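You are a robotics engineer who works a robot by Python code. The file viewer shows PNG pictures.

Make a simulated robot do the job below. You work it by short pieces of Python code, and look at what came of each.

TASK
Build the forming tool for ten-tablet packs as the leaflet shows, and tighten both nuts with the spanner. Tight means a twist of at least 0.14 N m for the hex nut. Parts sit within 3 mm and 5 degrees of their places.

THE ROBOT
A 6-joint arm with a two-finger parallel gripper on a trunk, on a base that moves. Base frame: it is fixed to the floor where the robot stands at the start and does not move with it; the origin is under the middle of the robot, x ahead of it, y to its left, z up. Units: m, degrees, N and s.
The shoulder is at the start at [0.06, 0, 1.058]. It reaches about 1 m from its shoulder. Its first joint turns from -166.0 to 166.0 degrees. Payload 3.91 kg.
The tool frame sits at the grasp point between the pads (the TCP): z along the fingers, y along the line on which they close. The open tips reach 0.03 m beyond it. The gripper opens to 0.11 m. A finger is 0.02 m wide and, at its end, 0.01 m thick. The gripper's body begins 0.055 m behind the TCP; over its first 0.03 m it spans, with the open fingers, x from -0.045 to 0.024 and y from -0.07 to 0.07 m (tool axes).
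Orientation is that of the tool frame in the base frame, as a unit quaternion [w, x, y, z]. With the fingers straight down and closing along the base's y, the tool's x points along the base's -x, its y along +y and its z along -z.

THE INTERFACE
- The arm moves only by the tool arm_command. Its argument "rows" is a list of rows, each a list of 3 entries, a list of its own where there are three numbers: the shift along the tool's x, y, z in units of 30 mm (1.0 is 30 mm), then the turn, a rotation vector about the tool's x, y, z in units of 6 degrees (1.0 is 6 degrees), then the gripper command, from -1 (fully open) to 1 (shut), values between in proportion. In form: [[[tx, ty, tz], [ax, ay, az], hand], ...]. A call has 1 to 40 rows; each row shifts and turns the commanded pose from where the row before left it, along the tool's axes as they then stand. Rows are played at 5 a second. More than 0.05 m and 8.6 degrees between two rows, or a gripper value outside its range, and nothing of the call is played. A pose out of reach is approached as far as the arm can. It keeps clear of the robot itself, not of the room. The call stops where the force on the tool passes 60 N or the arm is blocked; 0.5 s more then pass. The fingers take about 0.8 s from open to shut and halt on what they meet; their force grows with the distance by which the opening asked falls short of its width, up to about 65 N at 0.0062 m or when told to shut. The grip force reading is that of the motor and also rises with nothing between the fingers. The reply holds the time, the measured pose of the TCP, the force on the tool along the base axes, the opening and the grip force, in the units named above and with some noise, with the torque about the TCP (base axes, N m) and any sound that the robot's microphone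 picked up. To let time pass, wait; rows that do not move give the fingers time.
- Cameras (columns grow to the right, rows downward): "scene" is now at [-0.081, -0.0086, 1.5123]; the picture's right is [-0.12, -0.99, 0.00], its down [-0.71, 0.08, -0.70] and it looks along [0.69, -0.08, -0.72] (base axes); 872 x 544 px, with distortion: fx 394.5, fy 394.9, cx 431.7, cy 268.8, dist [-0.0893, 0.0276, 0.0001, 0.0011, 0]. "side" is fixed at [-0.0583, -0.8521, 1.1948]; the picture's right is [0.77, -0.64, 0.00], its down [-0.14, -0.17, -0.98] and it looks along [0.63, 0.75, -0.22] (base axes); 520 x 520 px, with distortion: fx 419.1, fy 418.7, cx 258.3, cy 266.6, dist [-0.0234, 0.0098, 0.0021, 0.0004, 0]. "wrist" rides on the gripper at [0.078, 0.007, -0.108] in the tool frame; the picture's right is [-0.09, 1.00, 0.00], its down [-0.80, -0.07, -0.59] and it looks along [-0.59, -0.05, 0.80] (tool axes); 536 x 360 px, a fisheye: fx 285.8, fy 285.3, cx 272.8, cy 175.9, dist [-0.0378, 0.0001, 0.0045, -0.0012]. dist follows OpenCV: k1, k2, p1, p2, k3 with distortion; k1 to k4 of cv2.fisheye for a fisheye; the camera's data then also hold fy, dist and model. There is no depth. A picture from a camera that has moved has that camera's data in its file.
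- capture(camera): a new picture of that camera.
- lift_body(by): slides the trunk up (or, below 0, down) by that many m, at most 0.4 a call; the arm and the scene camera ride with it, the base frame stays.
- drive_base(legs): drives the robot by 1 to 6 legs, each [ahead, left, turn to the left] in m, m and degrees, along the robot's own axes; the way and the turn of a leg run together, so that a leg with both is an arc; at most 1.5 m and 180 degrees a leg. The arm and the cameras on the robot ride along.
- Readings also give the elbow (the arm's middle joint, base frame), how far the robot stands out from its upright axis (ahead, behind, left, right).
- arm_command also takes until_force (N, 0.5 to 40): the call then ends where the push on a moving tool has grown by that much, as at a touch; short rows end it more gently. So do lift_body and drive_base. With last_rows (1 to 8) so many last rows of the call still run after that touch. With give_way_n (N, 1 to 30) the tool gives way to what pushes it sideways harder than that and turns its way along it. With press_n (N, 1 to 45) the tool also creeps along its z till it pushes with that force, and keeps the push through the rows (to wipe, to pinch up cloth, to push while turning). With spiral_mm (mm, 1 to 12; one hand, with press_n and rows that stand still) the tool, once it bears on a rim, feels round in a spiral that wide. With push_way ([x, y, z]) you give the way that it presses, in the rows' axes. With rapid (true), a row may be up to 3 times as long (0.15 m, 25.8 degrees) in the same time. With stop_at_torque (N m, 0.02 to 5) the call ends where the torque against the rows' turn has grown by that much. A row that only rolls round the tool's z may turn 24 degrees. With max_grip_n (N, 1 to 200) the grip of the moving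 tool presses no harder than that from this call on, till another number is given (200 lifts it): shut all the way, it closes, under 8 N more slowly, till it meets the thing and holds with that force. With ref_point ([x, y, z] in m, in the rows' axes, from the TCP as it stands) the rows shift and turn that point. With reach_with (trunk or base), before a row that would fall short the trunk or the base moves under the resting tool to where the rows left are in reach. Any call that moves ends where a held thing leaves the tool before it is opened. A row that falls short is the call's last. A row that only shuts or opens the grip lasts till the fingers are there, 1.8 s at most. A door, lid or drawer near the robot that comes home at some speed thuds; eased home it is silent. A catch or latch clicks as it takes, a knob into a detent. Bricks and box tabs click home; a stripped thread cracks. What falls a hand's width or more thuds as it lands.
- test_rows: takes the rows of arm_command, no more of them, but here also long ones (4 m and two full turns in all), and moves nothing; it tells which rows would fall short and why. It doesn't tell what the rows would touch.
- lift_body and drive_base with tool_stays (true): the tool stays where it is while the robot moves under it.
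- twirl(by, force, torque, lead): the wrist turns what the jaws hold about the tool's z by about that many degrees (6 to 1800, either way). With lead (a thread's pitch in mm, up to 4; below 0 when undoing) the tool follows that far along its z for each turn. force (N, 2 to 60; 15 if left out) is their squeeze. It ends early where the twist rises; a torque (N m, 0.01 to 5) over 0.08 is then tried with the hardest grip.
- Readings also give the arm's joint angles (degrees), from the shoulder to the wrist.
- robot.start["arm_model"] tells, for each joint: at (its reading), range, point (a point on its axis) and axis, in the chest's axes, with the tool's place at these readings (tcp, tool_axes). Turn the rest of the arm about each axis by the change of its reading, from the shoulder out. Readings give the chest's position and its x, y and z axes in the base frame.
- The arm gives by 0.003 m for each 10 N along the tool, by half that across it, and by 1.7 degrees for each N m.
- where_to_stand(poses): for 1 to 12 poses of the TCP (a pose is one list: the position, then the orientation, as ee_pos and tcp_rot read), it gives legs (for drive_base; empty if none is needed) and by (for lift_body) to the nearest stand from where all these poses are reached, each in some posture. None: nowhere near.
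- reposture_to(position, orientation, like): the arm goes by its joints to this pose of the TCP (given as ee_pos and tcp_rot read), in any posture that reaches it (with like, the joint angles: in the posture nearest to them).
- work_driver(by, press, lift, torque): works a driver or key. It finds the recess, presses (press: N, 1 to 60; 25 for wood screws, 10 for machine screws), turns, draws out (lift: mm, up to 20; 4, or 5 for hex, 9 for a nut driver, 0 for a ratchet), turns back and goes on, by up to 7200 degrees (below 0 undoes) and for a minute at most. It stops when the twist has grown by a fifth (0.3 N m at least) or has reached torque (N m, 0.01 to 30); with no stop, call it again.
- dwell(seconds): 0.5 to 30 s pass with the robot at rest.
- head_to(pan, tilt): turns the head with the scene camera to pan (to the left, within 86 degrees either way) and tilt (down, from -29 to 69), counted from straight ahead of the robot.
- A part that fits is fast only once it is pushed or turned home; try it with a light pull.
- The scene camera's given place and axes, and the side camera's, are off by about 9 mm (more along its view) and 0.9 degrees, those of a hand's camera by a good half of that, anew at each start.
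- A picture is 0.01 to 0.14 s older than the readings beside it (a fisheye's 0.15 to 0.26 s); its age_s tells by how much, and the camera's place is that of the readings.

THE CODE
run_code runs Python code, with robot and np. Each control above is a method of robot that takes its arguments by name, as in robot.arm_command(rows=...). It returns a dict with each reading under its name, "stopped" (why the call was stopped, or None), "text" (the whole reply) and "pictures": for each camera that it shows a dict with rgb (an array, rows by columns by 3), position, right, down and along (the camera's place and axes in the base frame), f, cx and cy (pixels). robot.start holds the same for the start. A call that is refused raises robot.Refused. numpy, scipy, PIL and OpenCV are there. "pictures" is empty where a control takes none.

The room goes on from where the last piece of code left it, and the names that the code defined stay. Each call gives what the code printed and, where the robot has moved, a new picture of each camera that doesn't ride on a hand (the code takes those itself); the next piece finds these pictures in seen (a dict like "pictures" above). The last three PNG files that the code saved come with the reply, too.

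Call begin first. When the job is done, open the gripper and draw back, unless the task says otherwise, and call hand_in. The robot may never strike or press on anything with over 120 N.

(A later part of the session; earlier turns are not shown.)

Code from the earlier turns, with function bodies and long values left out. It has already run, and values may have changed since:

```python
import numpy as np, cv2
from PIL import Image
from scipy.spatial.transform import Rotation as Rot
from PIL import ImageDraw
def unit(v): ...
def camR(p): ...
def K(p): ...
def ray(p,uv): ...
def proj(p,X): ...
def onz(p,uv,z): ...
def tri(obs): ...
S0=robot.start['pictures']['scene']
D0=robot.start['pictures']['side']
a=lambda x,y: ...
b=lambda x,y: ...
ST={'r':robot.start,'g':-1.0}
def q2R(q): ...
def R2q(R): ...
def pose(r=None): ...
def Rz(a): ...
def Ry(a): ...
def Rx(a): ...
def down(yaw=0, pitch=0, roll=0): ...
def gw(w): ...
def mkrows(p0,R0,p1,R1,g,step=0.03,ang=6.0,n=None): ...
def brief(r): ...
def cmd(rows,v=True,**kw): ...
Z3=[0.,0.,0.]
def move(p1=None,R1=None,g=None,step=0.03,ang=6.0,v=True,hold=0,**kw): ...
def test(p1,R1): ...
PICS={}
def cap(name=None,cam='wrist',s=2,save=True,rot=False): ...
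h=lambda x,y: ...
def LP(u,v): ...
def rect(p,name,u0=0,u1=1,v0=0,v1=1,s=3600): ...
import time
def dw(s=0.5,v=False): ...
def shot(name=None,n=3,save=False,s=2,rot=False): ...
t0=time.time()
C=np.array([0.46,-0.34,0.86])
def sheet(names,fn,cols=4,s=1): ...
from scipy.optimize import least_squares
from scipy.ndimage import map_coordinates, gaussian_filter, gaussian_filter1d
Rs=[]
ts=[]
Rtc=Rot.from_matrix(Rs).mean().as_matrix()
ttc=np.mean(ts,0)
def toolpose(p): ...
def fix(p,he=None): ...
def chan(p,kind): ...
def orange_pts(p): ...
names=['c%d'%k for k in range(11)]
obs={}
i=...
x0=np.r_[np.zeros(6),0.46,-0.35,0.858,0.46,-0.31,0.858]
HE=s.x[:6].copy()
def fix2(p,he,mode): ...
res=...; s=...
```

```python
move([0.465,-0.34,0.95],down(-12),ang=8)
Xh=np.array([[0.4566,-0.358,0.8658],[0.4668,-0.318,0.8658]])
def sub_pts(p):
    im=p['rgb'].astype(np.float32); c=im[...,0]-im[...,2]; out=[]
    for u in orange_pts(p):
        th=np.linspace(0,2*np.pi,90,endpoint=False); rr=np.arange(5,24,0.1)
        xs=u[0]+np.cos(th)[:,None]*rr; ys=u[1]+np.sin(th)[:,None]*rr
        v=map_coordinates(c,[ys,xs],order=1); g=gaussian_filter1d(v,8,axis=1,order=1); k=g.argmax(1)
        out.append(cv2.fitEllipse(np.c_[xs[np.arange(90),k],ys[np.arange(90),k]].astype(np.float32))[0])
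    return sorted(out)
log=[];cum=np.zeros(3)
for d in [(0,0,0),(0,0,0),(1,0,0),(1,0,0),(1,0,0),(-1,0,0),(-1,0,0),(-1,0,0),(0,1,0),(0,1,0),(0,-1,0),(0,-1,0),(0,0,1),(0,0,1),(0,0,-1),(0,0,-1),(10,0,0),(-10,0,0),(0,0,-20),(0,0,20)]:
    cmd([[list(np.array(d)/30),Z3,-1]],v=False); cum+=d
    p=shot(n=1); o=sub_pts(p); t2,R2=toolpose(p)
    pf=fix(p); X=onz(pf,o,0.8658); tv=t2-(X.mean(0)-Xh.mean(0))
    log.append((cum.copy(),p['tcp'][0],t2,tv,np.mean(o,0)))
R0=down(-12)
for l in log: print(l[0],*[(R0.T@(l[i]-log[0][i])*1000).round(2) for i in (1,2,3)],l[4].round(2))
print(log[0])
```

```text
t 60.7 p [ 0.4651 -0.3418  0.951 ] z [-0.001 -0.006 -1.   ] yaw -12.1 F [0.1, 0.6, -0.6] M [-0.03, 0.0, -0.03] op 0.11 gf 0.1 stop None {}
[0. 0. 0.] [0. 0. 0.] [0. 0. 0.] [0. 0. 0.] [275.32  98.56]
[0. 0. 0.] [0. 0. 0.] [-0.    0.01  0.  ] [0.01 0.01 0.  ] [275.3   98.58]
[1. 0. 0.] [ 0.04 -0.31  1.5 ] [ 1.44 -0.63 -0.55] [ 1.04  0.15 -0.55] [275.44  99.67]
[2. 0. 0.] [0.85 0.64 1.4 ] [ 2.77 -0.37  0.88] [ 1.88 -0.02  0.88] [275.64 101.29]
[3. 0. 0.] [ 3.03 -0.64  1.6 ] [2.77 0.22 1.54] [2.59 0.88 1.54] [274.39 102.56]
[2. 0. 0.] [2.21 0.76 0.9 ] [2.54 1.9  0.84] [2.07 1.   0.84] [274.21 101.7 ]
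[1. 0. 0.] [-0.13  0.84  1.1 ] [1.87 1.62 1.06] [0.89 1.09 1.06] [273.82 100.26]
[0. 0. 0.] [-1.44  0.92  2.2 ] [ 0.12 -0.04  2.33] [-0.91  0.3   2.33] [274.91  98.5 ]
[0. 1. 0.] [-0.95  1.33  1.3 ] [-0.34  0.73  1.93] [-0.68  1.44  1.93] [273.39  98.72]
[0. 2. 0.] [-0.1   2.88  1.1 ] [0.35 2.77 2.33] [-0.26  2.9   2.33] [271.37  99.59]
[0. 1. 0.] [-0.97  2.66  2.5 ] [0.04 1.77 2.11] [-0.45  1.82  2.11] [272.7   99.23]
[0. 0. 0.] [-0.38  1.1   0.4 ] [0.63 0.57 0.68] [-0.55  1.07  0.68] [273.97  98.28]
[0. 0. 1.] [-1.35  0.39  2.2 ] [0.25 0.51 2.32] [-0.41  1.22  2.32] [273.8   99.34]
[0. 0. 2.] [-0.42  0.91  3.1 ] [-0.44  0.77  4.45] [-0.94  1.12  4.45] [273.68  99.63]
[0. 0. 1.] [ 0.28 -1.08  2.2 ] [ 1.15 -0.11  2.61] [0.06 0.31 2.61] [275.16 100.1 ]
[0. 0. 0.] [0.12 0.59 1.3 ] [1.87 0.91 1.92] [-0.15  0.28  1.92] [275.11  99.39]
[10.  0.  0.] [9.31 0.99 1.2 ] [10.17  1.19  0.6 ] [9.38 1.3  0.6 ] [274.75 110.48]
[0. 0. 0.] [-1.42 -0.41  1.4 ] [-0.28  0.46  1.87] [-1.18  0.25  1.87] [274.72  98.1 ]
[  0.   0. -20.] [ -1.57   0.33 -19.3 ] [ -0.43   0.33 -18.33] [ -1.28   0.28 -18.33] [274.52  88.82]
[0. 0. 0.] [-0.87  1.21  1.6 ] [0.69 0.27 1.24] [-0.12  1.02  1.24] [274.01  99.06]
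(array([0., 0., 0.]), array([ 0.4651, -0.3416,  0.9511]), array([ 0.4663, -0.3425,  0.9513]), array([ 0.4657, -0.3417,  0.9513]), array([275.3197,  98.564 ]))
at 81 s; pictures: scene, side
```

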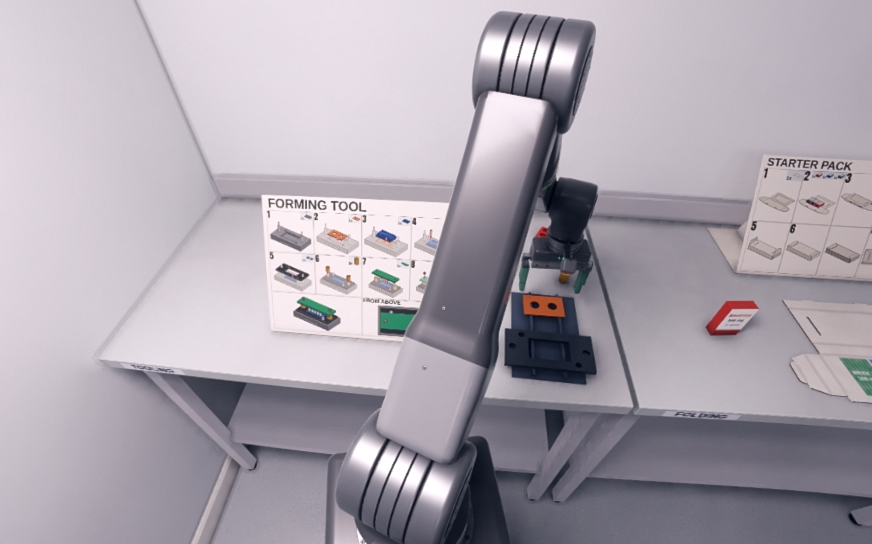

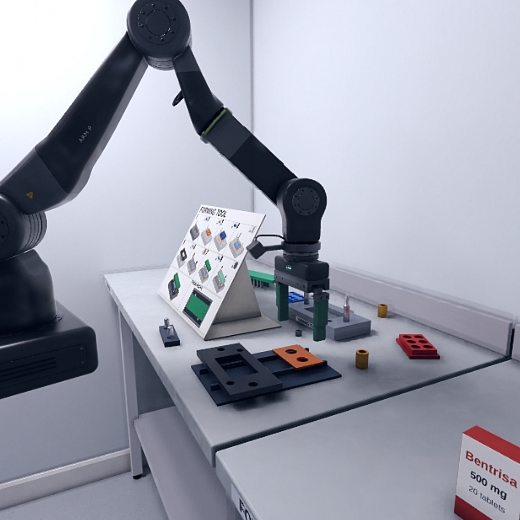

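```python
# tracked commanded pose
ST['cp']=np.mean([ (l[1]+l[2])/2-R0@l[0]/1000 for l in log[2:]],0); ST['cR']=pose()[1]; ST['k']=3
print(ST['cp'])
def rmean(A,B,w=.5): return A@Rot.from_rotvec(Rot.from_matrix(A.T@B).as_rotvec()*w).as_matrix()
def rebase(r=None):
    ST['cp'],ST['cR']=pose(r); ST['k']=1
def cmd(rows,v=True,free=True,**kw):
    r=robot.arm_command(rows=rows,**kw); ST['r']=r; ST['g']=rows[-1][2]
    p,R=ST['cp'].copy(),ST['cR'].copy(); ref=np.array(kw.get('ref_point',Z3),float)
    for s,a_,g in rows:
        q=p+R@ref+R@np.array(s)*0.03; R=R@Rot.from_rotvec(np.radians(np.array(a_)*6)).as_matrix(); p=q-R@ref
    ST['cp'],ST['cR']=p,R
    pm,Rm=pose(r); dev=pm-p
    if r['stopped'] or any(k in kw for k in('press_n','give_way_n')) or np.linalg.norm(dev)>0.006: rebase(r)
    elif free and np.linalg.norm(r['force'])<3 and any(np.any(np.array(x[0])!=0) or np.any(np.array(x[1])!=0) for x in rows):
        ST['k']=min(ST['k']+1,10); ST['cp']=p+dev/ST['k']; ST['cR']=rmean(R,Rm,1/ST['k'])
    if v: brief(r)
    return r
def move(p1=None,R1=None,g=None,step=0.03,ang=6.0,v=True,hold=0,**kw):
    p0,R0=ST['cp'],ST['cR']
    p1=p0 if p1 is None else np.array(p1,float); R1=R0 if R1 is None else R1
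    g=ST['g'] if g is None else g
    rows=mkrows(p0,R0,p1,R1,g,step,ang)+[[Z3,Z3,float(g)]]*hold
    while rows:
        r=cmd(rows[:40],v=False,**kw); rows=rows[40:]
        if r['stopped']: break
    if v: brief(r)
    return r
def rel(d,**kw): return move(ST['cp']+np.array(d,float),**kw)
def grip(w,**kw): return cmd([[Z3,Z3,gw(w)]]*2,**kw)
_shot=shot
def shot(name=None,n=2,save=False,s=2,rot=False):
    p=_shot(name,n,save,s,rot); p['cmd']=(ST['cp'].copy(),ST['cR'].copy(),ST['k']); return p
move([0.46,-0.54,0.93],down(-12))
for i,w in enumerate([0.11,0.08,0.05,0.02,0.0]):
    grip(w); shot('f%d'%i)
ims=[PICS['f%d'%i]['rgb'][100:240,90:450] for i in (0,2,3,4)]
Image.fromarray(np.vstack([np.hstack(ims[:2]),np.hstack(ims[2:])])).resize((1800,700),Image.LANCZOS).save('fing.png')
p=robot.capture(camera='side')['pictures']['side'];u=proj(p,ST['cp']);print(u)
Image.fromarray(p['rgb']).crop((u[0]-60,u[1]-90,u[0]+60,u[1]+50)).resize((840,980),Image.LANCZOS).save('side.png')
```

```text
[ 0.466  -0.3416  0.9498]
t 82.5 p [ 0.4587 -0.5399  0.9298] z [ 0.     0.002 -1.   ] yaw -11.8 F [-0.6, 0.3, -0.4] M [0.01, 0.01, 0.01] op 0.11 gf 0.1 stop None {}
t 83.0 p [ 0.4586 -0.5392  0.9303] z [-0.002 -0.002 -1.   ] yaw -11.7 F [0.3, -0.5, -0.1] M [0.01, -0.03, 0.02] op 0.11 gf 0.1 stop None {}
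t 84.5 p [ 0.4587 -0.539   0.9303] z [-0.002  0.    -1.   ] yaw -11.7 F [-0.3, 0.4, -0.4] M [0.03, -0.01, 0.02] op 0.08 gf 0.1 stop None {}
t 86.0 p [ 0.458  -0.5393  0.9303] z [-0.002  0.    -1.   ] yaw -11.7 F [-0.5, 0.3, 0.0] M [0.01, -0.01, -0.01] op 0.05 gf 0.0 stop None {}
t 87.5 p [ 0.4579 -0.5392  0.9302] z [ 0.002  0.002 -1.   ] yaw -11.7 F [0.6, -0.5, -0.1] M [0.03, 0.01, -0.01] op 0.0203 gf 0.0 stop None {}
t 89.0 p [ 0.4585 -0.5406  0.9317] z [ 0.002  0.002 -1.   ] yaw -11.7 F [0.3, -0.1, 0.2] M [-0.03, -0.02, 0.0] op 0.0002 gf 50.0 stop None {}
[391.2803 357.7917]
at 90 s; pictures: scene, side, fing.png, side.png
```

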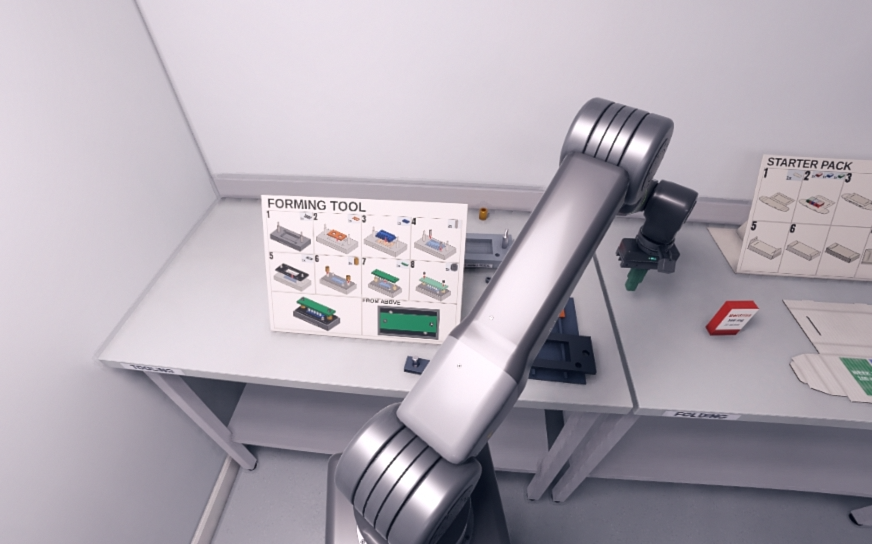

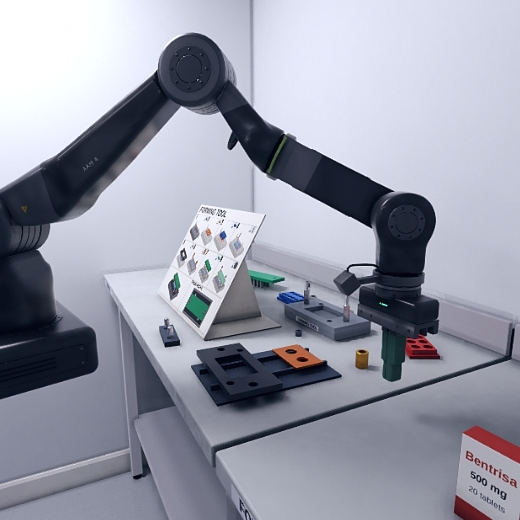

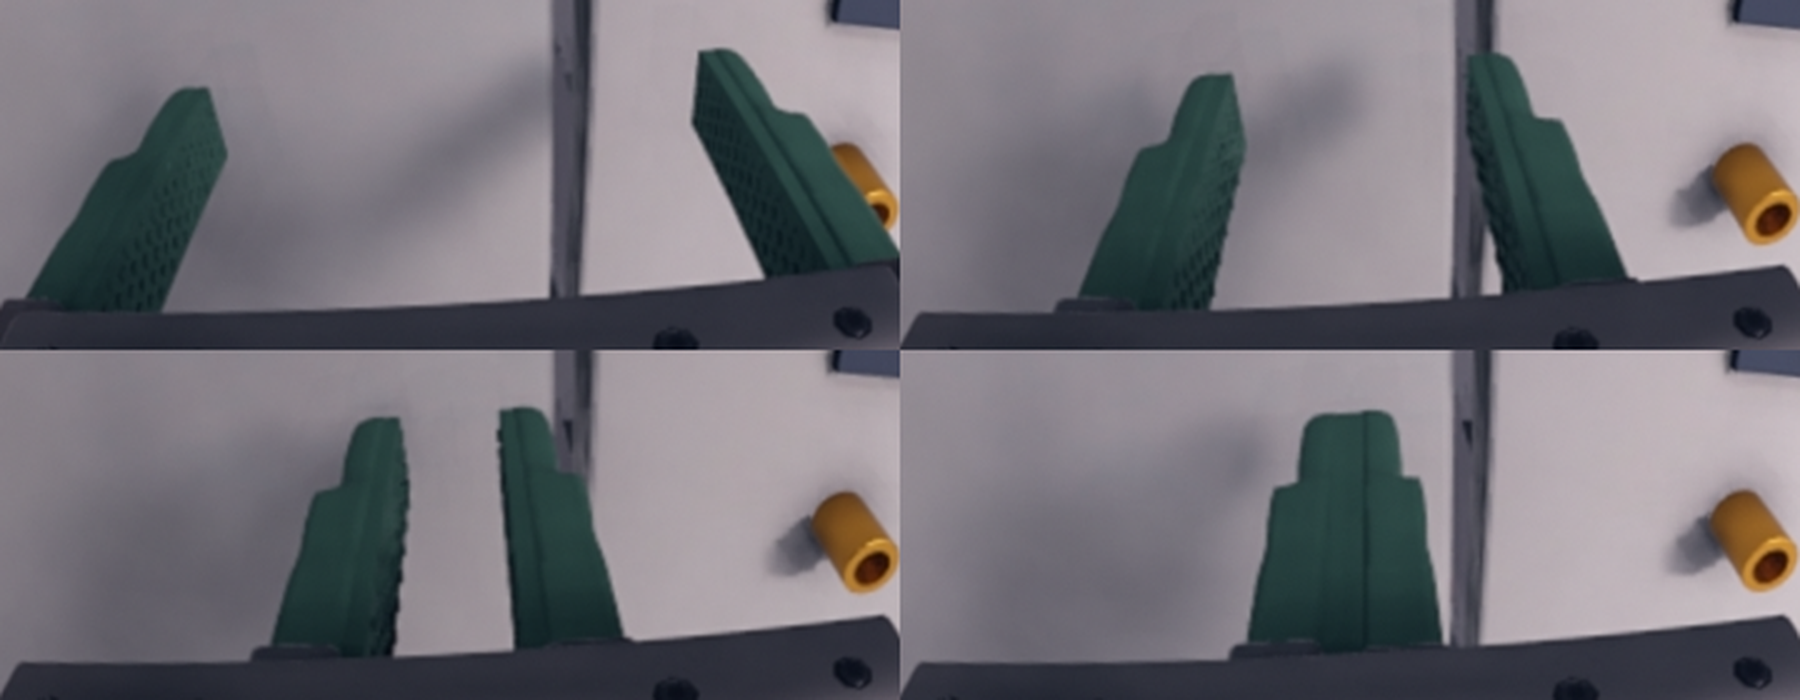

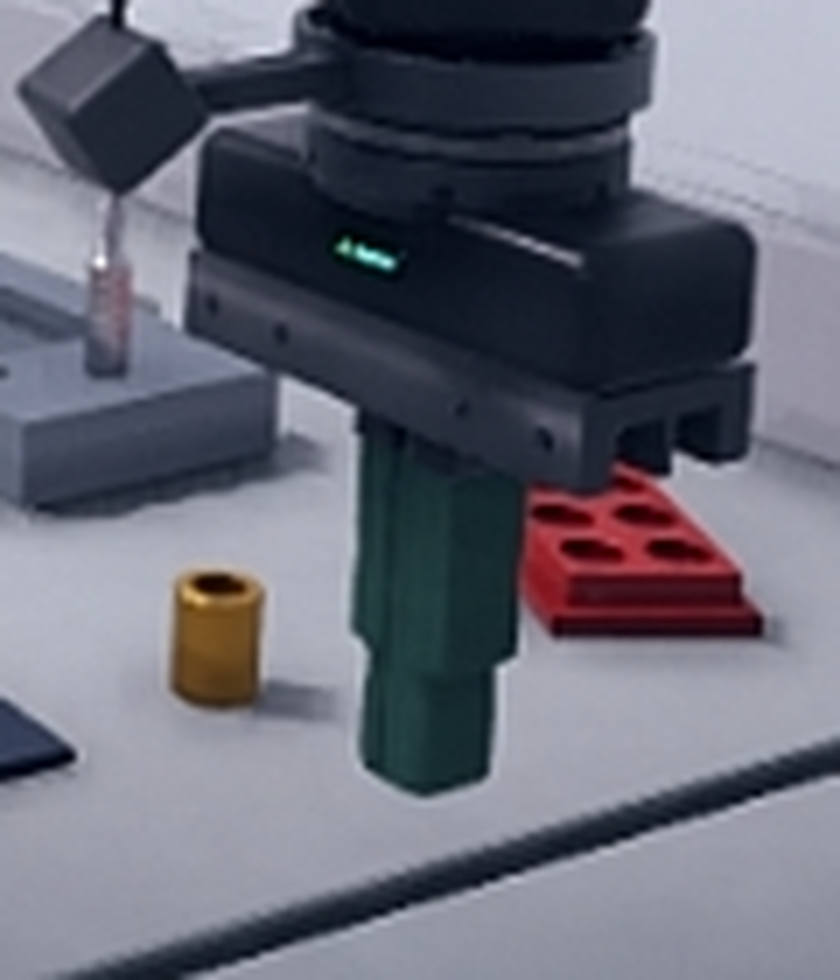

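```python
def toolpose(p):
    R=camR(p)@Rtc.T; t=p['position']-R@ttc
    t1,R1=p['tcp']; t=(t+t1)/2; R=rmean(R,R1,.4)
    if 'cmd' in p and p['cmd'][2]>=5 and np.linalg.norm(p['cmd'][0]-t)<0.002: t=0.7*t+0.3*p['cmd'][0]
    return t,R
def camat(p,t,R,he=None):
    he=HE if he is None else he
    Rc=R@Rot.from_rotvec(he[3:6]).as_matrix()@Rtc
    q=dict(p); q['position']=t+R@(ttc+he[:3]); q['right'],q['down'],q['along']=Rc.T; q['fixed']=True; q['T']=(t,R)
    return q
def fix(p,he=None,d=None):
    if p['model']!='fisheye' or (p.get('fixed') and he is None and d is None): return p
    if '_tp' not in p: p['_tp']=toolpose(p)
    t,R=p['_tp']
    if d is not None: t=t+d[:3]; R=Rot.from_rotvec(d[3:6]).as_matrix()@R
    return camat(p,t,R,he)
def intool(p,he=None): return camat(p,np.zeros(3),np.eye(3),he)
def seg(A,B,n=12,m=0.1):
    A=np.array(A,float);B=np.array(B,float); s=np.linspace(m,1-m,n)[:,None]
    return A+(B-A)*s,np.tile(unit(B-A),(n,1))
def circ(c,r,n=24,a0=0,a1=360):
    th=np.radians(np.linspace(a0,a1,n,endpoint=(a1-a0)<360))
    return np.array(c,float)+r*np.c_[np.cos(th),np.sin(th),0*th],np.c_[-np.sin(th),np.cos(th),0*th]
def cat(L): return np.vstack([l[0] for l in L]),np.vstack([l[1] for l in L])
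def gmask(p):
    m=np.zeros((360,536),np.uint8); q=intool(p); w=p['op']/2
    cv2.fillPoly(m,[np.array([(80,215),(260,216),(460,197),(536,300),(536,360),(40,360)],np.int32)],1)
    for s in(-1,1):
        for (z0,z1,th,hw) in[(0.0,0.03,0.01,0.0105),(-0.06,0.003,0.016,0.012)]:
            P=[(x,s*(w+y),z) for x in(-hw,hw) for y in(0,th) for z in np.linspace(z0,z1,3)]
            cv2.fillConvexPoly(m,cv2.convexHull(proj(q,P).round().astype(np.int32)),1)
    return cv2.dilate(m,np.ones((5,5),np.uint8))
def edges(q,X,T,rng=3,thr=4,mask=None,ch=None):
    uv=np.atleast_2d(proj(q,X)); t=np.atleast_2d(proj(q,X+1e-4*T))-uv; t/=np.linalg.norm(t,axis=1,keepdims=True)+1e-12
    n=np.c_[-t[:,1],t[:,0]]; s=np.arange(-rng-2,rng+2.01,0.1); im=q['rgb'].astype(np.float32) if ch is None else chan(q,ch)[...,None]
    G=0
    for c in range(im.shape[2]):
        v=0
        for k in(-1,0,1):
            P=uv[:,None,:]+n[:,None,:]*s[None,:,None]+k*t[:,None,:]
            v=v+map_coordinates(im[...,c],[P[...,1],P[...,0]],order=1,mode='nearest')/3
        G=G+(gaussian_filter1d(v,6,axis=1,order=1)*10)**2
    G=np.sqrt(G/im.shape[2])[:,20:-20]; s=s[20:-20]
    lm=np.zeros_like(G,bool); lm[:,1:-1]=(G[:,1:-1]>=G[:,2:])&(G[:,1:-1]>G[:,:-2])
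    k=(G*lm*np.exp(-0.5*(s/(rng*1.0))**2)).argmax(1); i=np.arange(len(k)); st=G[i,k]
    ok=lm[i,k]&(st>thr)&(uv[:,0]>3)&(uv[:,0]<im.shape[1]-4)&(uv[:,1]>3)&(uv[:,1]<im.shape[0]-4)
    if mask is not None: ok&=mask[np.clip(uv[:,1].astype(int),0,359),np.clip(uv[:,0].astype(int),0,535)]==0
    return uv+n*s[k][:,None],n,ok
def overlay(q,X,fn=None,s=4,box=None,pts=None,pad=15):
    uv=np.atleast_2d(proj(q,X)); H,W=q['rgb'].shape[:2]
    if box is None: box=(max(0,int(uv[:,0].min())-pad),max(0,int(uv[:,1].min())-pad),min(W,int(uv[:,0].max())+pad),min(H,int(uv[:,1].max())+pad))
    im=Image.fromarray(q['rgb']).crop(box); im=im.resize((im.width*s,im.height*s),Image.BICUBIC); d=ImageDraw.Draw(im)
    for L,col in((uv,(0,255,255)),(pts if pts is not None else [],(255,255,0))):
        for u,v in L:
            x=(u+.5-box[0])*s;y=(v+.5-box[1])*s; d.rectangle([x-1,y-1,x,y],fill=col)
    if fn: im.save(fn+'.png')
    return im
def tile(ims,fn,cols=2):
    w=max(i.width for i in ims);h_=max(i.height for i in ims);rows=-(-len(ims)//cols)
    o=Image.new('RGB',(w*cols,h_*rows))
    for k,i in enumerate(ims): o.paste(i,((k%cols)*w,(k//cols)*h_))
    o.save(fn+'.png')
def place(c,x,y,z,yaw):
    R=Rz(yaw); return c[0]@R.T+np.array([x,y,z]),c[1]@R.T
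def box_edges(lx,ly,z0,z1,cl,n=12,inner=False,cx=0,cy=0,top=False):
    # outline of a slab (or through-window) as seen from cl (camera in part frame)
    L=[]
    for (A,B,nn) in[((lx,-ly),(lx,ly),(1,0)),((-lx,ly),(-lx,-ly),(-1,0)),((lx,ly),(-lx,ly),(0,1)),((-lx,-ly),(lx,-ly),(0,-1))]:
        A=np.array(A)+(cx,cy);B=np.array(B)+(cx,cy)
        vis=np.dot(cl[:2]-A,nn)>0
        if inner: vis=not vis
        z=z0 if (vis and not top) else z1
        L.append(seg([*A,z],[*B,z],n))
    return cat(L)
def hole_edges(c,r,z0,z1,cl,n=24,outer=False):
    X,T=circ([c[0],c[1],z1],r,n); nn=X[:,:2]-np.array(c[:2])
    vis=np.sum((cl[:2]-X[:,:2])*nn,1)>0
    if not outer: vis=~vis
    X[vis,2]=z0; return X,T
def shim_model(x,cam):
    cl=Rz(-x[3])@(cam-x[:3])
    return place(cat([box_edges(x[4],x[5],-x[8],0,cl),hole_edges((0,x[6]),x[7],-x[8],0,cl),hole_edges((0,-x[6]),x[7],-x[8],0,cl)]),*x[:4])
def fing_model(w,x):
    L=[]
    for s in(-1,1):
        y=s*(w/2+x[2])
        L+=[seg((x[0],y+s*0.001,0.03),(x[0],y+s*0.005,0.03),3)]
        if w>0.04: L+=[seg((x[1],y,0.03),(x[0],y,0.03),6,0.15),seg((x[1],y,0.03),(x[1],y,-0.01),8)]
    return cat(L)
xs=np.array([0.4617,-0.338,0.8668,-14,0.0275,0.045,0.0205,0.01,0.002]); xf=np.array([0.01,-0.01,0])
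tile([overlay(intool(PICS[n]),fing_model(PICS[n]['op'],xf)[0],s=3,box=(140,100,410,220)) for n in('f0','f2')]+[overlay(fix(PICS[n]),shim_model(xs,fix(PICS[n])['position'])[0],s=3) for n in('c1','c3')],'o')
```

```text
at 90 s; pictures: o.png
```

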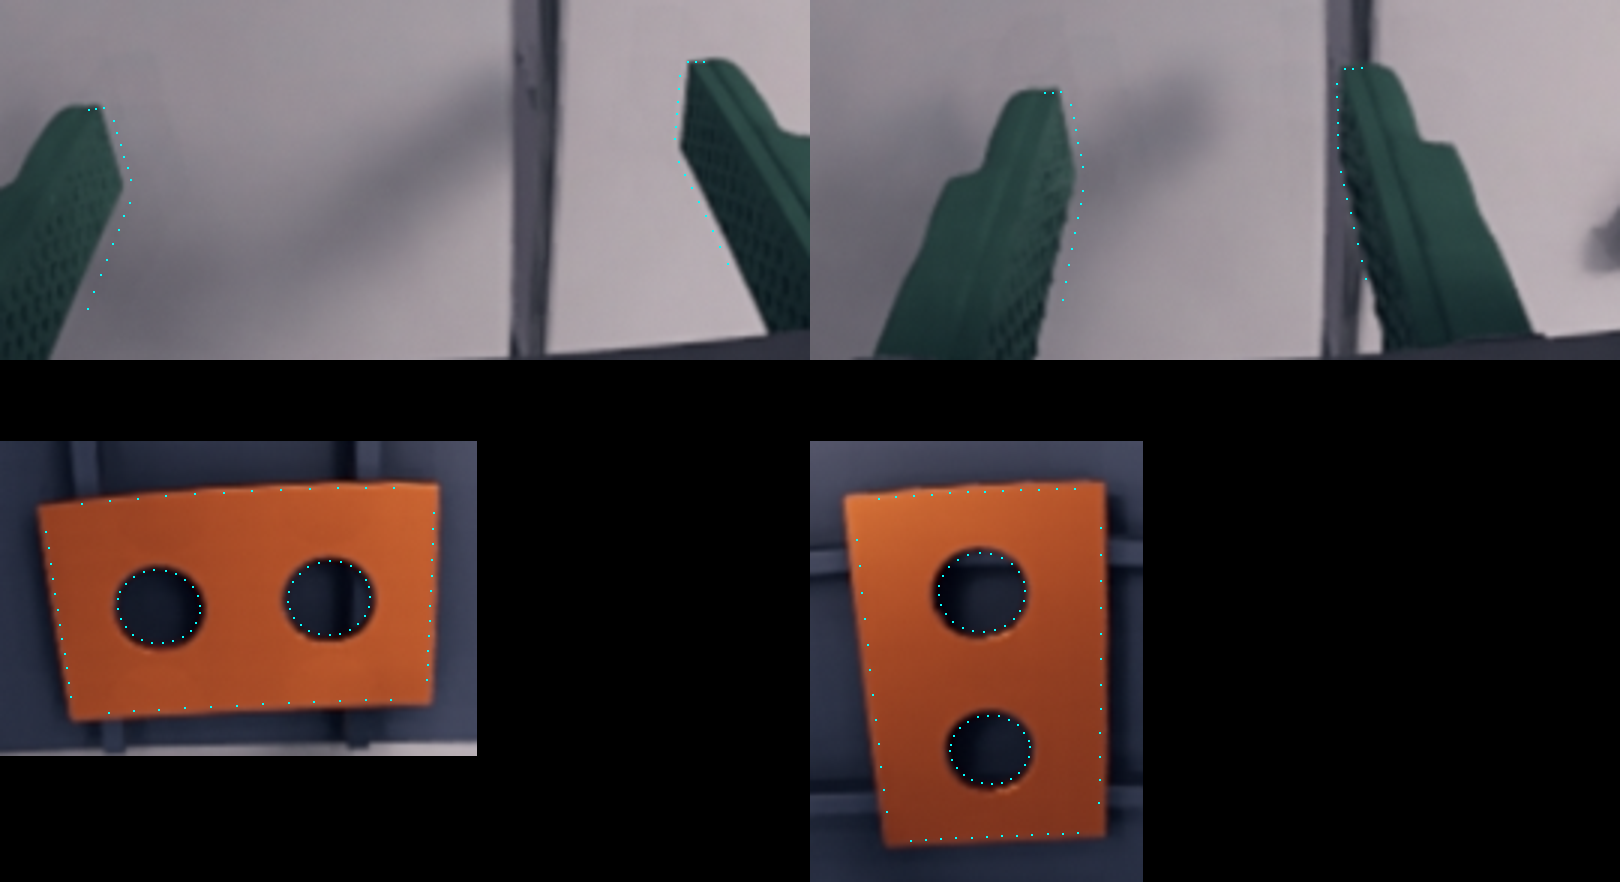

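```python
for p in PICS.values(): p.pop('_tp',None)
def fing_model(w,x):
    L=[]
    for s in(-1,1):
        y=s*(w/2+x[2])
        L+=[seg((x[0],y+s*0.001,0.03),(x[0],y+s*0.005,0.03),3)]
        if w>0.04: L+=[seg((x[1],y,0.03),(x[0],y,0.03),6,0.15)]
    return cat(L)
fn_=['f0','f1','f2','f3']
MASK={}
def mk(n):
    if n not in MASK: MASK[n]=gmask(PICS[n])
    return MASK[n]
N=len(names)
x=np.r_[HE,xs,0.01,-0.01,0.001,np.zeros(6*N)]
x[6+4:6+8]=[0.0285,0.046,0.0205,0.011]
def unpack(x): return x[:6],x[6:15],x[15:18],x[18:].reshape(N,6)
for it,rng in enumerate([4,2.5,1.5]):
    he,xs,xf,D=unpack(x); E=[];cams=[]
    for n,d in zip(names,D):
        q=fix(PICS[n],he,d); cams.append(q['position']); E.append(edges(q,*shim_model(xs,q['position']),rng,6,mk(n),'R'))
    EF=[edges(intool(PICS[n],he),*fing_model(PICS[n]['op'],xf),rng,4) for n in fn_]
    def res(x):
        he,xs,xf,D=unpack(x); o=[]
        for n,d,(m,nn,ok),c in zip(names,D,E,cams):
            o.append(np.sum((proj(fix(PICS[n],he,d),shim_model(xs,c)[0])-m)*nn,1)[ok]/0.5)
        for n,(m,nn,ok) in zip(fn_,EF):
            o.append(np.sum((proj(intool(PICS[n],he),fing_model(PICS[n]['op'],xf)[0])-m)*nn,1)[ok]/0.7)
        o+=[(D[:,:3]/0.00035).ravel(),(D[:,3:]/0.0012).ravel(),he[:3]/0.004,he[3:]/0.007,(xf-[0.01,-0.01,0])/0.001]
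        return np.concatenate(o)
    s=least_squares(res,x,x_scale=np.r_[np.ones(9)*1e-3,1,np.ones(len(x)-10)*1e-3],loss='soft_l1',max_nfev=15); x=s.x
    he,xs,xf,D=unpack(x); print(he*1000,xs[:3],xs[3],xs[4:]*1000,xf*1000,np.std(s.fun))
cov=np.linalg.inv(s.jac.T@s.jac); print(np.sqrt(np.diag(cov))[:18]*1000); print((D*1000).round(2))
HE=he.copy()
tile([overlay(intool(PICS[n]),fing_model(PICS[n]['op'],xf)[0],s=3,box=(140,100,410,220)) for n in('f0','f2')]+[overlay(fix(PICS[n]),shim_model(xs,fix(PICS[n])['position'])[0],s=3) for n in('c1','c3')],'o')
```

```text
[-0.1537  0.1142  0.2547 -1.2696  1.1043 -5.3429] [ 0.4617 -0.338   0.8674] -13.56748036069912 [28.6125 45.5816 20.0079 10.7302  0.1059] [10.266  -9.9969  0.6195] 0.3476794094109071
[-0.0712  0.027   0.1678 -1.3427  0.9433 -6.289 ] [ 0.4617 -0.338   0.8674] -13.513287464923529 [28.6264 45.6    20.0181 10.7479  0.1096] [ 10.3171 -10.0008   0.6499] 0.34686132093832456
[-0.0767  0.041   0.2153 -1.3663  1.0129 -6.099 ] [ 0.4617 -0.338   0.8673] -13.52605925724169 [28.6362 45.6093 20.0208 10.7481  0.1072] [10.3377 -9.9998  0.6392] 0.3491791932216472
[  0.6178   0.3755   0.7486   1.6251   2.2693   2.4535   0.1496   0.156    1.0744 146.3523   0.1341   0.2105   0.0955   0.058    0.2123   0.4626   1.
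   0.2256]
[[-0.    0.14 -0.14  0.31  0.05 -0.09]
 [-0.27 -0.03  0.07 -0.15  0.2   0.18]
 [ 0.15  0.28 -0.67  0.33 -0.13 -0.09]
 [ 0.07 -0.26 -0.6   0.   -0.16 -0.26]
 [ 0.32 -0.48  0.18 -0.66 -0.49 -0.22]
 [-0.19  0.53 -0.09  0.28  0.13 -0.21]
 [-0.2  -0.32  0.14 -0.3   0.28  0.35]
 [ 0.27  0.12  0.12  0.2  -0.28 -0.13]
 [-0.5  -0.2   0.06 -0.22  0.31  0.04]
 [ 0.01  0.01  0.09 -0.02 -0.04  0.15]
 [ 0.22  0.18  0.28  0.35 -0.2   0.39]]
at 90 s; pictures: o.png
```

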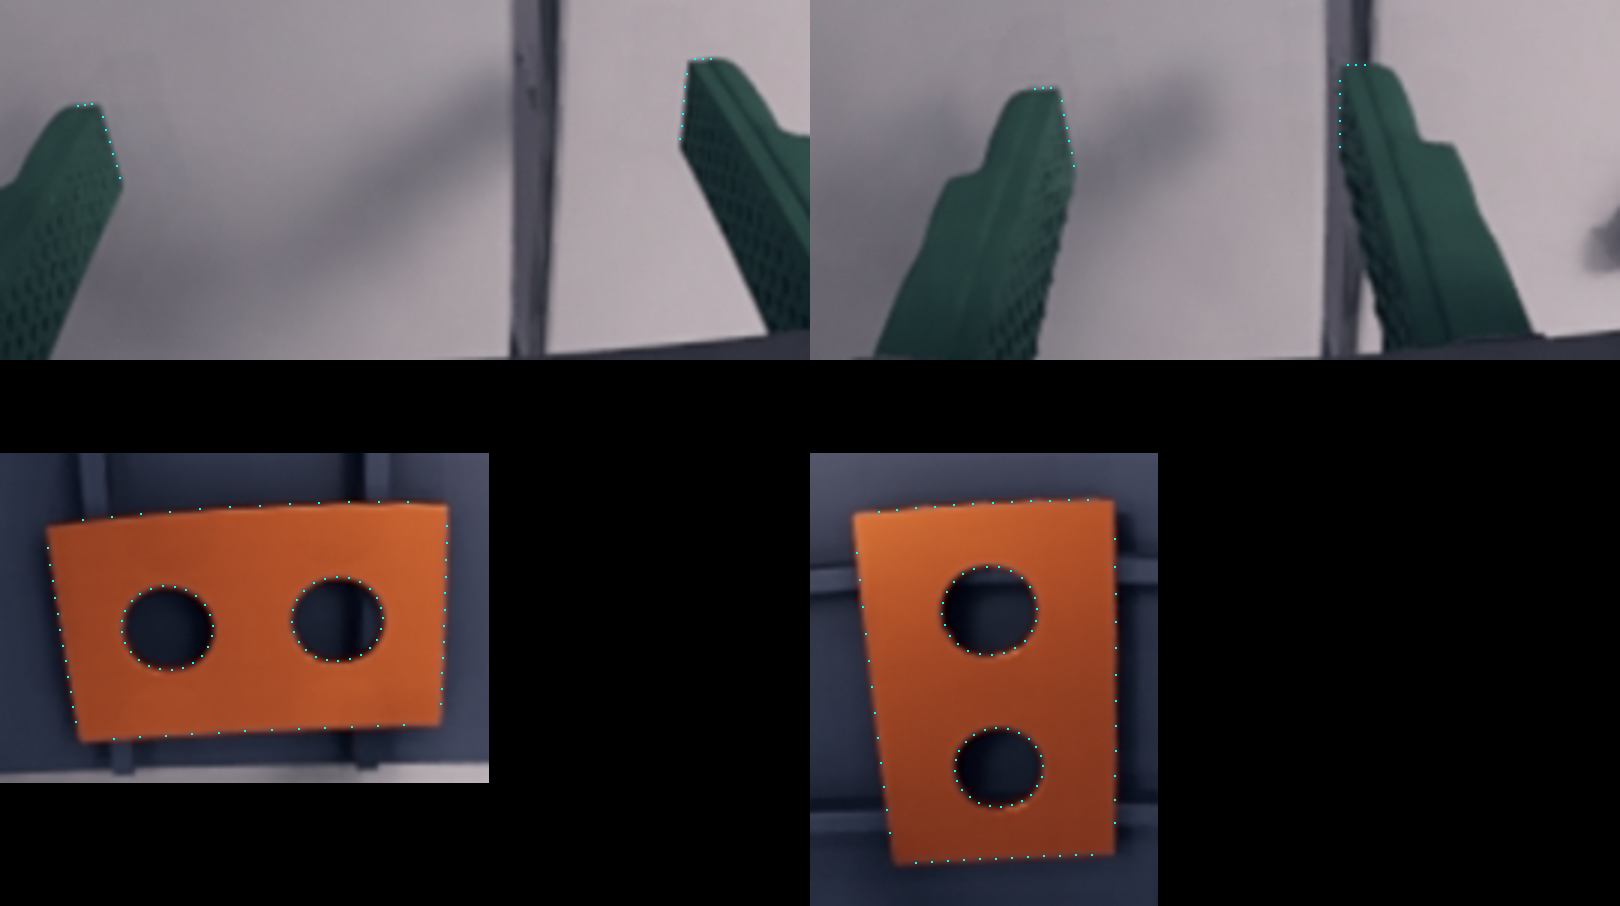

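```python
SHIM=xs.copy()
grip(0.11,v=False)
move([0.40,-0.54,1.05],down(-12))
move([0.12,-0.48,1.05],down(-12))
print(ST['r']['joint angles'])
move([0.12,-0.48,1.05],down(78,5))
shot('u0',1,True,rot=True)
move([0.02,-0.50,1.0],down(60,15))
shot('u1',1,True,rot=True)
print(ST['r']['text'])
```

```text
t 92.4 p [ 0.3983 -0.5381  1.05  ] z [ 0.     0.004 -1.   ] yaw -11.7 F [0.5, -0.8, 0.9] M [0.04, -0.03, -0.01] op 0.11 gf 0.1 stop None {}
t 95.6 p [ 0.1204 -0.4819  1.0493] z [ 0.004 -0.002 -1.   ] yaw -12.3 F [0.0, 0.3, -0.9] M [-0.03, -0.02, 0.01] op 0.11 gf 0.0 stop None {}
[75.1, 35.2, 0.0, 88.7, 0.0, 55.9, -62.8]
t 99.2 p [ 0.1211 -0.4798  1.0503] z [ 0.02   0.083 -0.996] yaw 78.0 F [-0.2, -0.3, -0.4] M [0.03, 0.02, -0.03] op 0.11 gf 0.1 stop None {}
t 101.1 p [ 0.0191 -0.4979  1.0006] z [ 0.126  0.226 -0.966] yaw 59.9 F [-0.4, 0.6, 0.4] M [-0.01, 0.01, -0.04] op 0.11 gf 0.1 stop None {}
time_s: 101.6
ee_pos: [0.019, -0.4992, 0.9996]
tcp_rot: [0.113, -0.494, 0.859, 0.066]
force: [-0.5, -0.2, 0.3]
mean force: [0.05, 0.1, 0.05]
moment: [0.01, 0.02, 0.0]
opening: 0.11
gripper_force: 0.0
joint angles: [90.2, 46.5, 0.0, 77.6, 7.8, 69.1, -153.7]
elbow: [0.0601, -0.2784, 1.449]
trunk travel left (down, up): [-0.533, 0.007]
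robot x, y, heading: [-0.0012, -0.0005, -0.4]
stands out: [0.28, 0.28, 0.28, 0.614]
chest position: [-0.0012, -0.0027, 1.1173]
chest axes: [[1.0, -0.0001, 0.0006], [0.0, 1.0, 0.002], [-0.0006, -0.002, 1.0]]
head pan, tilt: [-6.7, 45.7]
at 102 s; pictures: scene, side, u0.png, u1.png
```

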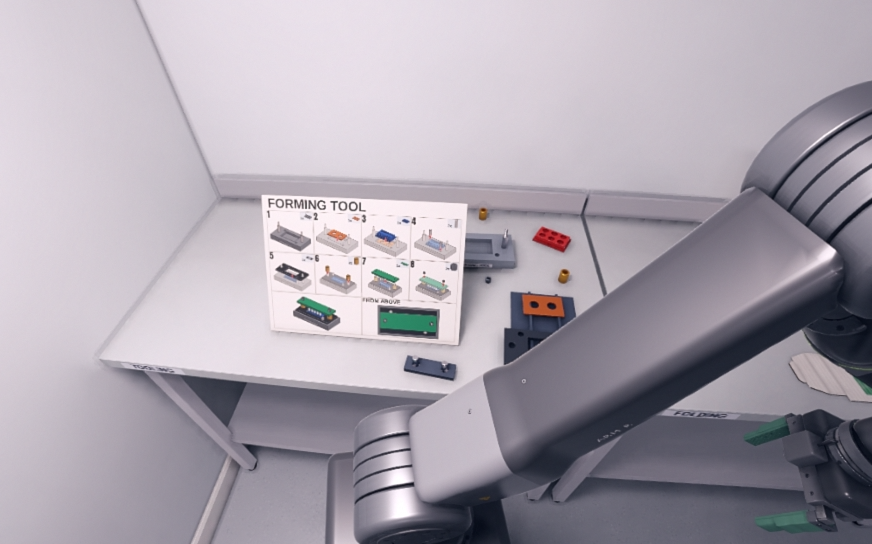

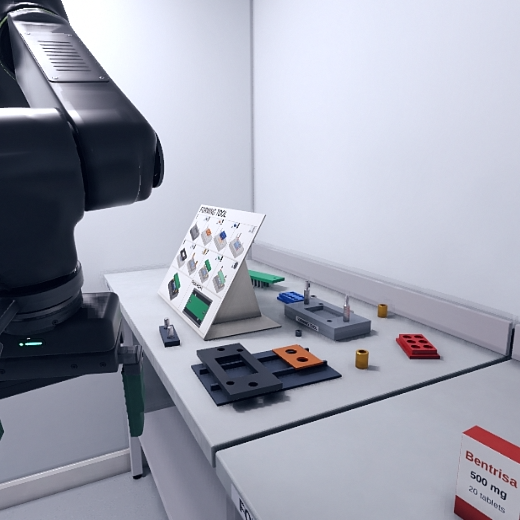

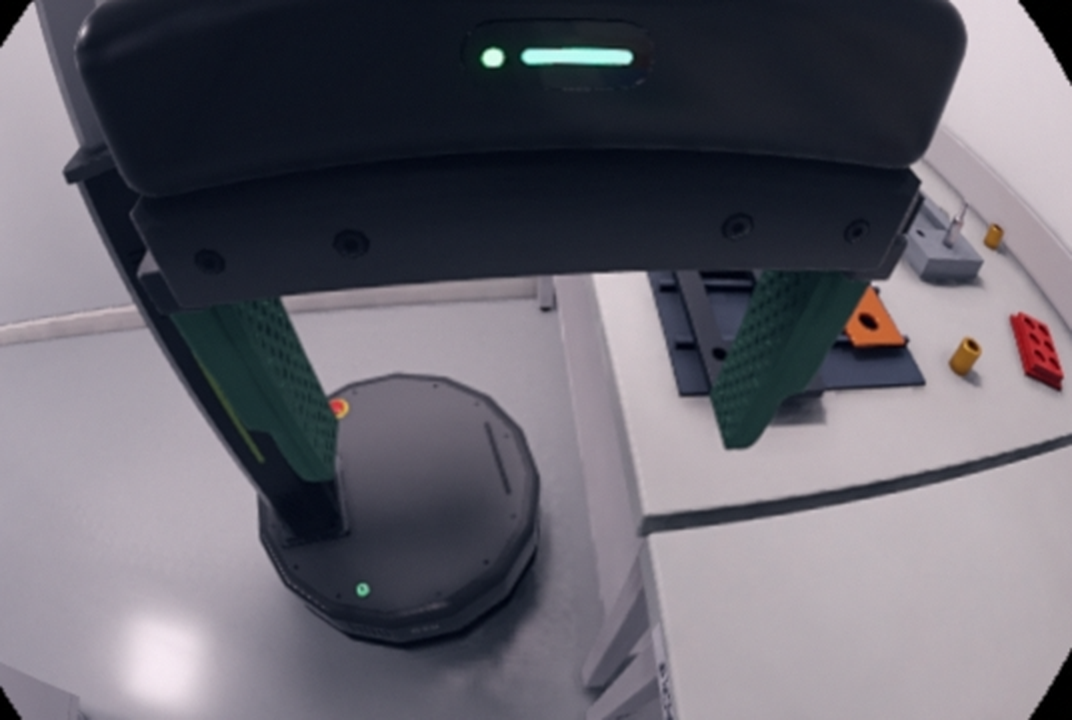

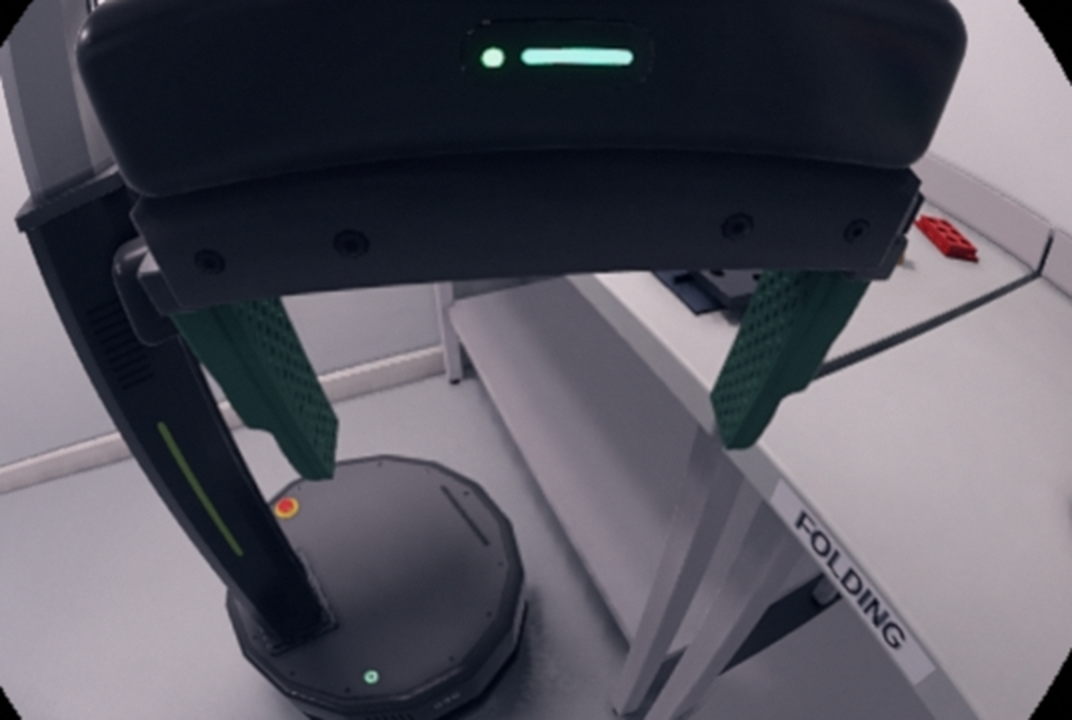

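```python
hr=lambda x,y:(535.75-x/2,359.75-y/2)
u0=fix(PICS['u0']);u1=fix(PICS['u1'])
nT=Rz(-11.8)@np.array([1,0,0.]); tT=Rz(-11.8)@np.array([0,1,0.])
def line2(q,a_,b_):
    d=ray(q,[a_,b_]); m=d.mean(0); return q['position']@nT,q['position'][2],m@nT/m[2],d[:,0]*0+ (d@nT)/d[:,2]
L=[line2(u0,hr(570,370),hr(600,590)),line2(u1,hr(480,380),hr(622,635)),line2(S0,(222,422),(330,440))]
print(L)
for z in (0.15,0.2,0.25,0.3): print(z,[round(l[0]+(z-l[1])*l[2],3) for l in L])
print('led',tri([(u0,hr(363,590)),(u1,hr(371,677))]),'estop',tri([(u0,hr(338,408)),(u1,hr(286,507))]))
print('foot',tri([(u0,hr(594,692)),(u1,hr(626,718)),(S0,(536,495))]),'foot2',tri([(u0,hr(546,311)),(u1,hr(455,383)),(S0,(244,463))]))
for z in(0.15,0.2,0.25): print(z,onz(u0,hr(541,495),z),onz(u0,hr(400,374),z),onz(u0,hr(258,510),z))
print('chest front',tri([(D0,(99,368)),(S0,(488,441))]), tri([(D0,(99,398)),(S0,(488,441))]))
```

```text
[(np.float64(0.20846699524230292), np.float64(1.1521332895449186), np.float64(-0.16387432708896152), array([-0.1715, -0.1577])), (np.float64(0.08182942141757264), np.float64(1.0853242918138106), np.float64(-0.3194624760441121), array([-0.3269, -0.3142])), (np.float64(-0.0775295924438571), np.float64(1.5123), np.float64(-0.3530693612690395), array([-0.3599, -0.3469]))]
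0.15 [np.float64(0.373), np.float64(0.381), np.float64(0.403)]
0.2 [np.float64(0.364), np.float64(0.365), np.float64(0.386)]
0.25 [np.float64(0.356), np.float64(0.349), np.float64(0.368)]
0.3 [np.float64(0.348), np.float64(0.333), np.float64(0.35)]
led (array([-0.0867, -0.1971,  0.2461]), [array([-0.1, -0.1]), array([0.1, 0.1])]) estop (array([-0.0878,  0.2206,  0.233 ]), [array([0., 0.]), array([-0., -0.])])
foot (array([ 0.2664, -0.4315, -0.0517]), [array([1.5, 0.4]), array([ 1.1, -1.8]), array([-0.7, -4.1])]) foot2 (array([ 0.5034,  0.6451, -0.0377]), [array([ 1.9, -0.3]), array([ 1.5, -1.4]), array([ 1.1, -6.8])])
0.15 [ 0.2753 -0.0483  0.15  ] [0.0541 0.3511 0.15  ] [-0.3114  0.0653  0.15  ]
0.2 [ 0.2663 -0.074   0.2   ] [0.0561 0.3055 0.2   ] [-0.2911  0.034   0.2   ]
0.25 [ 0.2574 -0.0997  0.25  ] [0.0582 0.2598 0.25  ] [-0.2708  0.0026  0.25  ]
chest front (array([ 0.1612, -0.1328,  0.8494]), [array([-4.5,  2.6]), array([-0.2, -5.4])]) (array([ 0.166 , -0.1399,  0.7989]), [array([ 1.9, -1.2]), array([0.1, 2.2])])
at 102 s; pictures: none, as the robot has not moved
```

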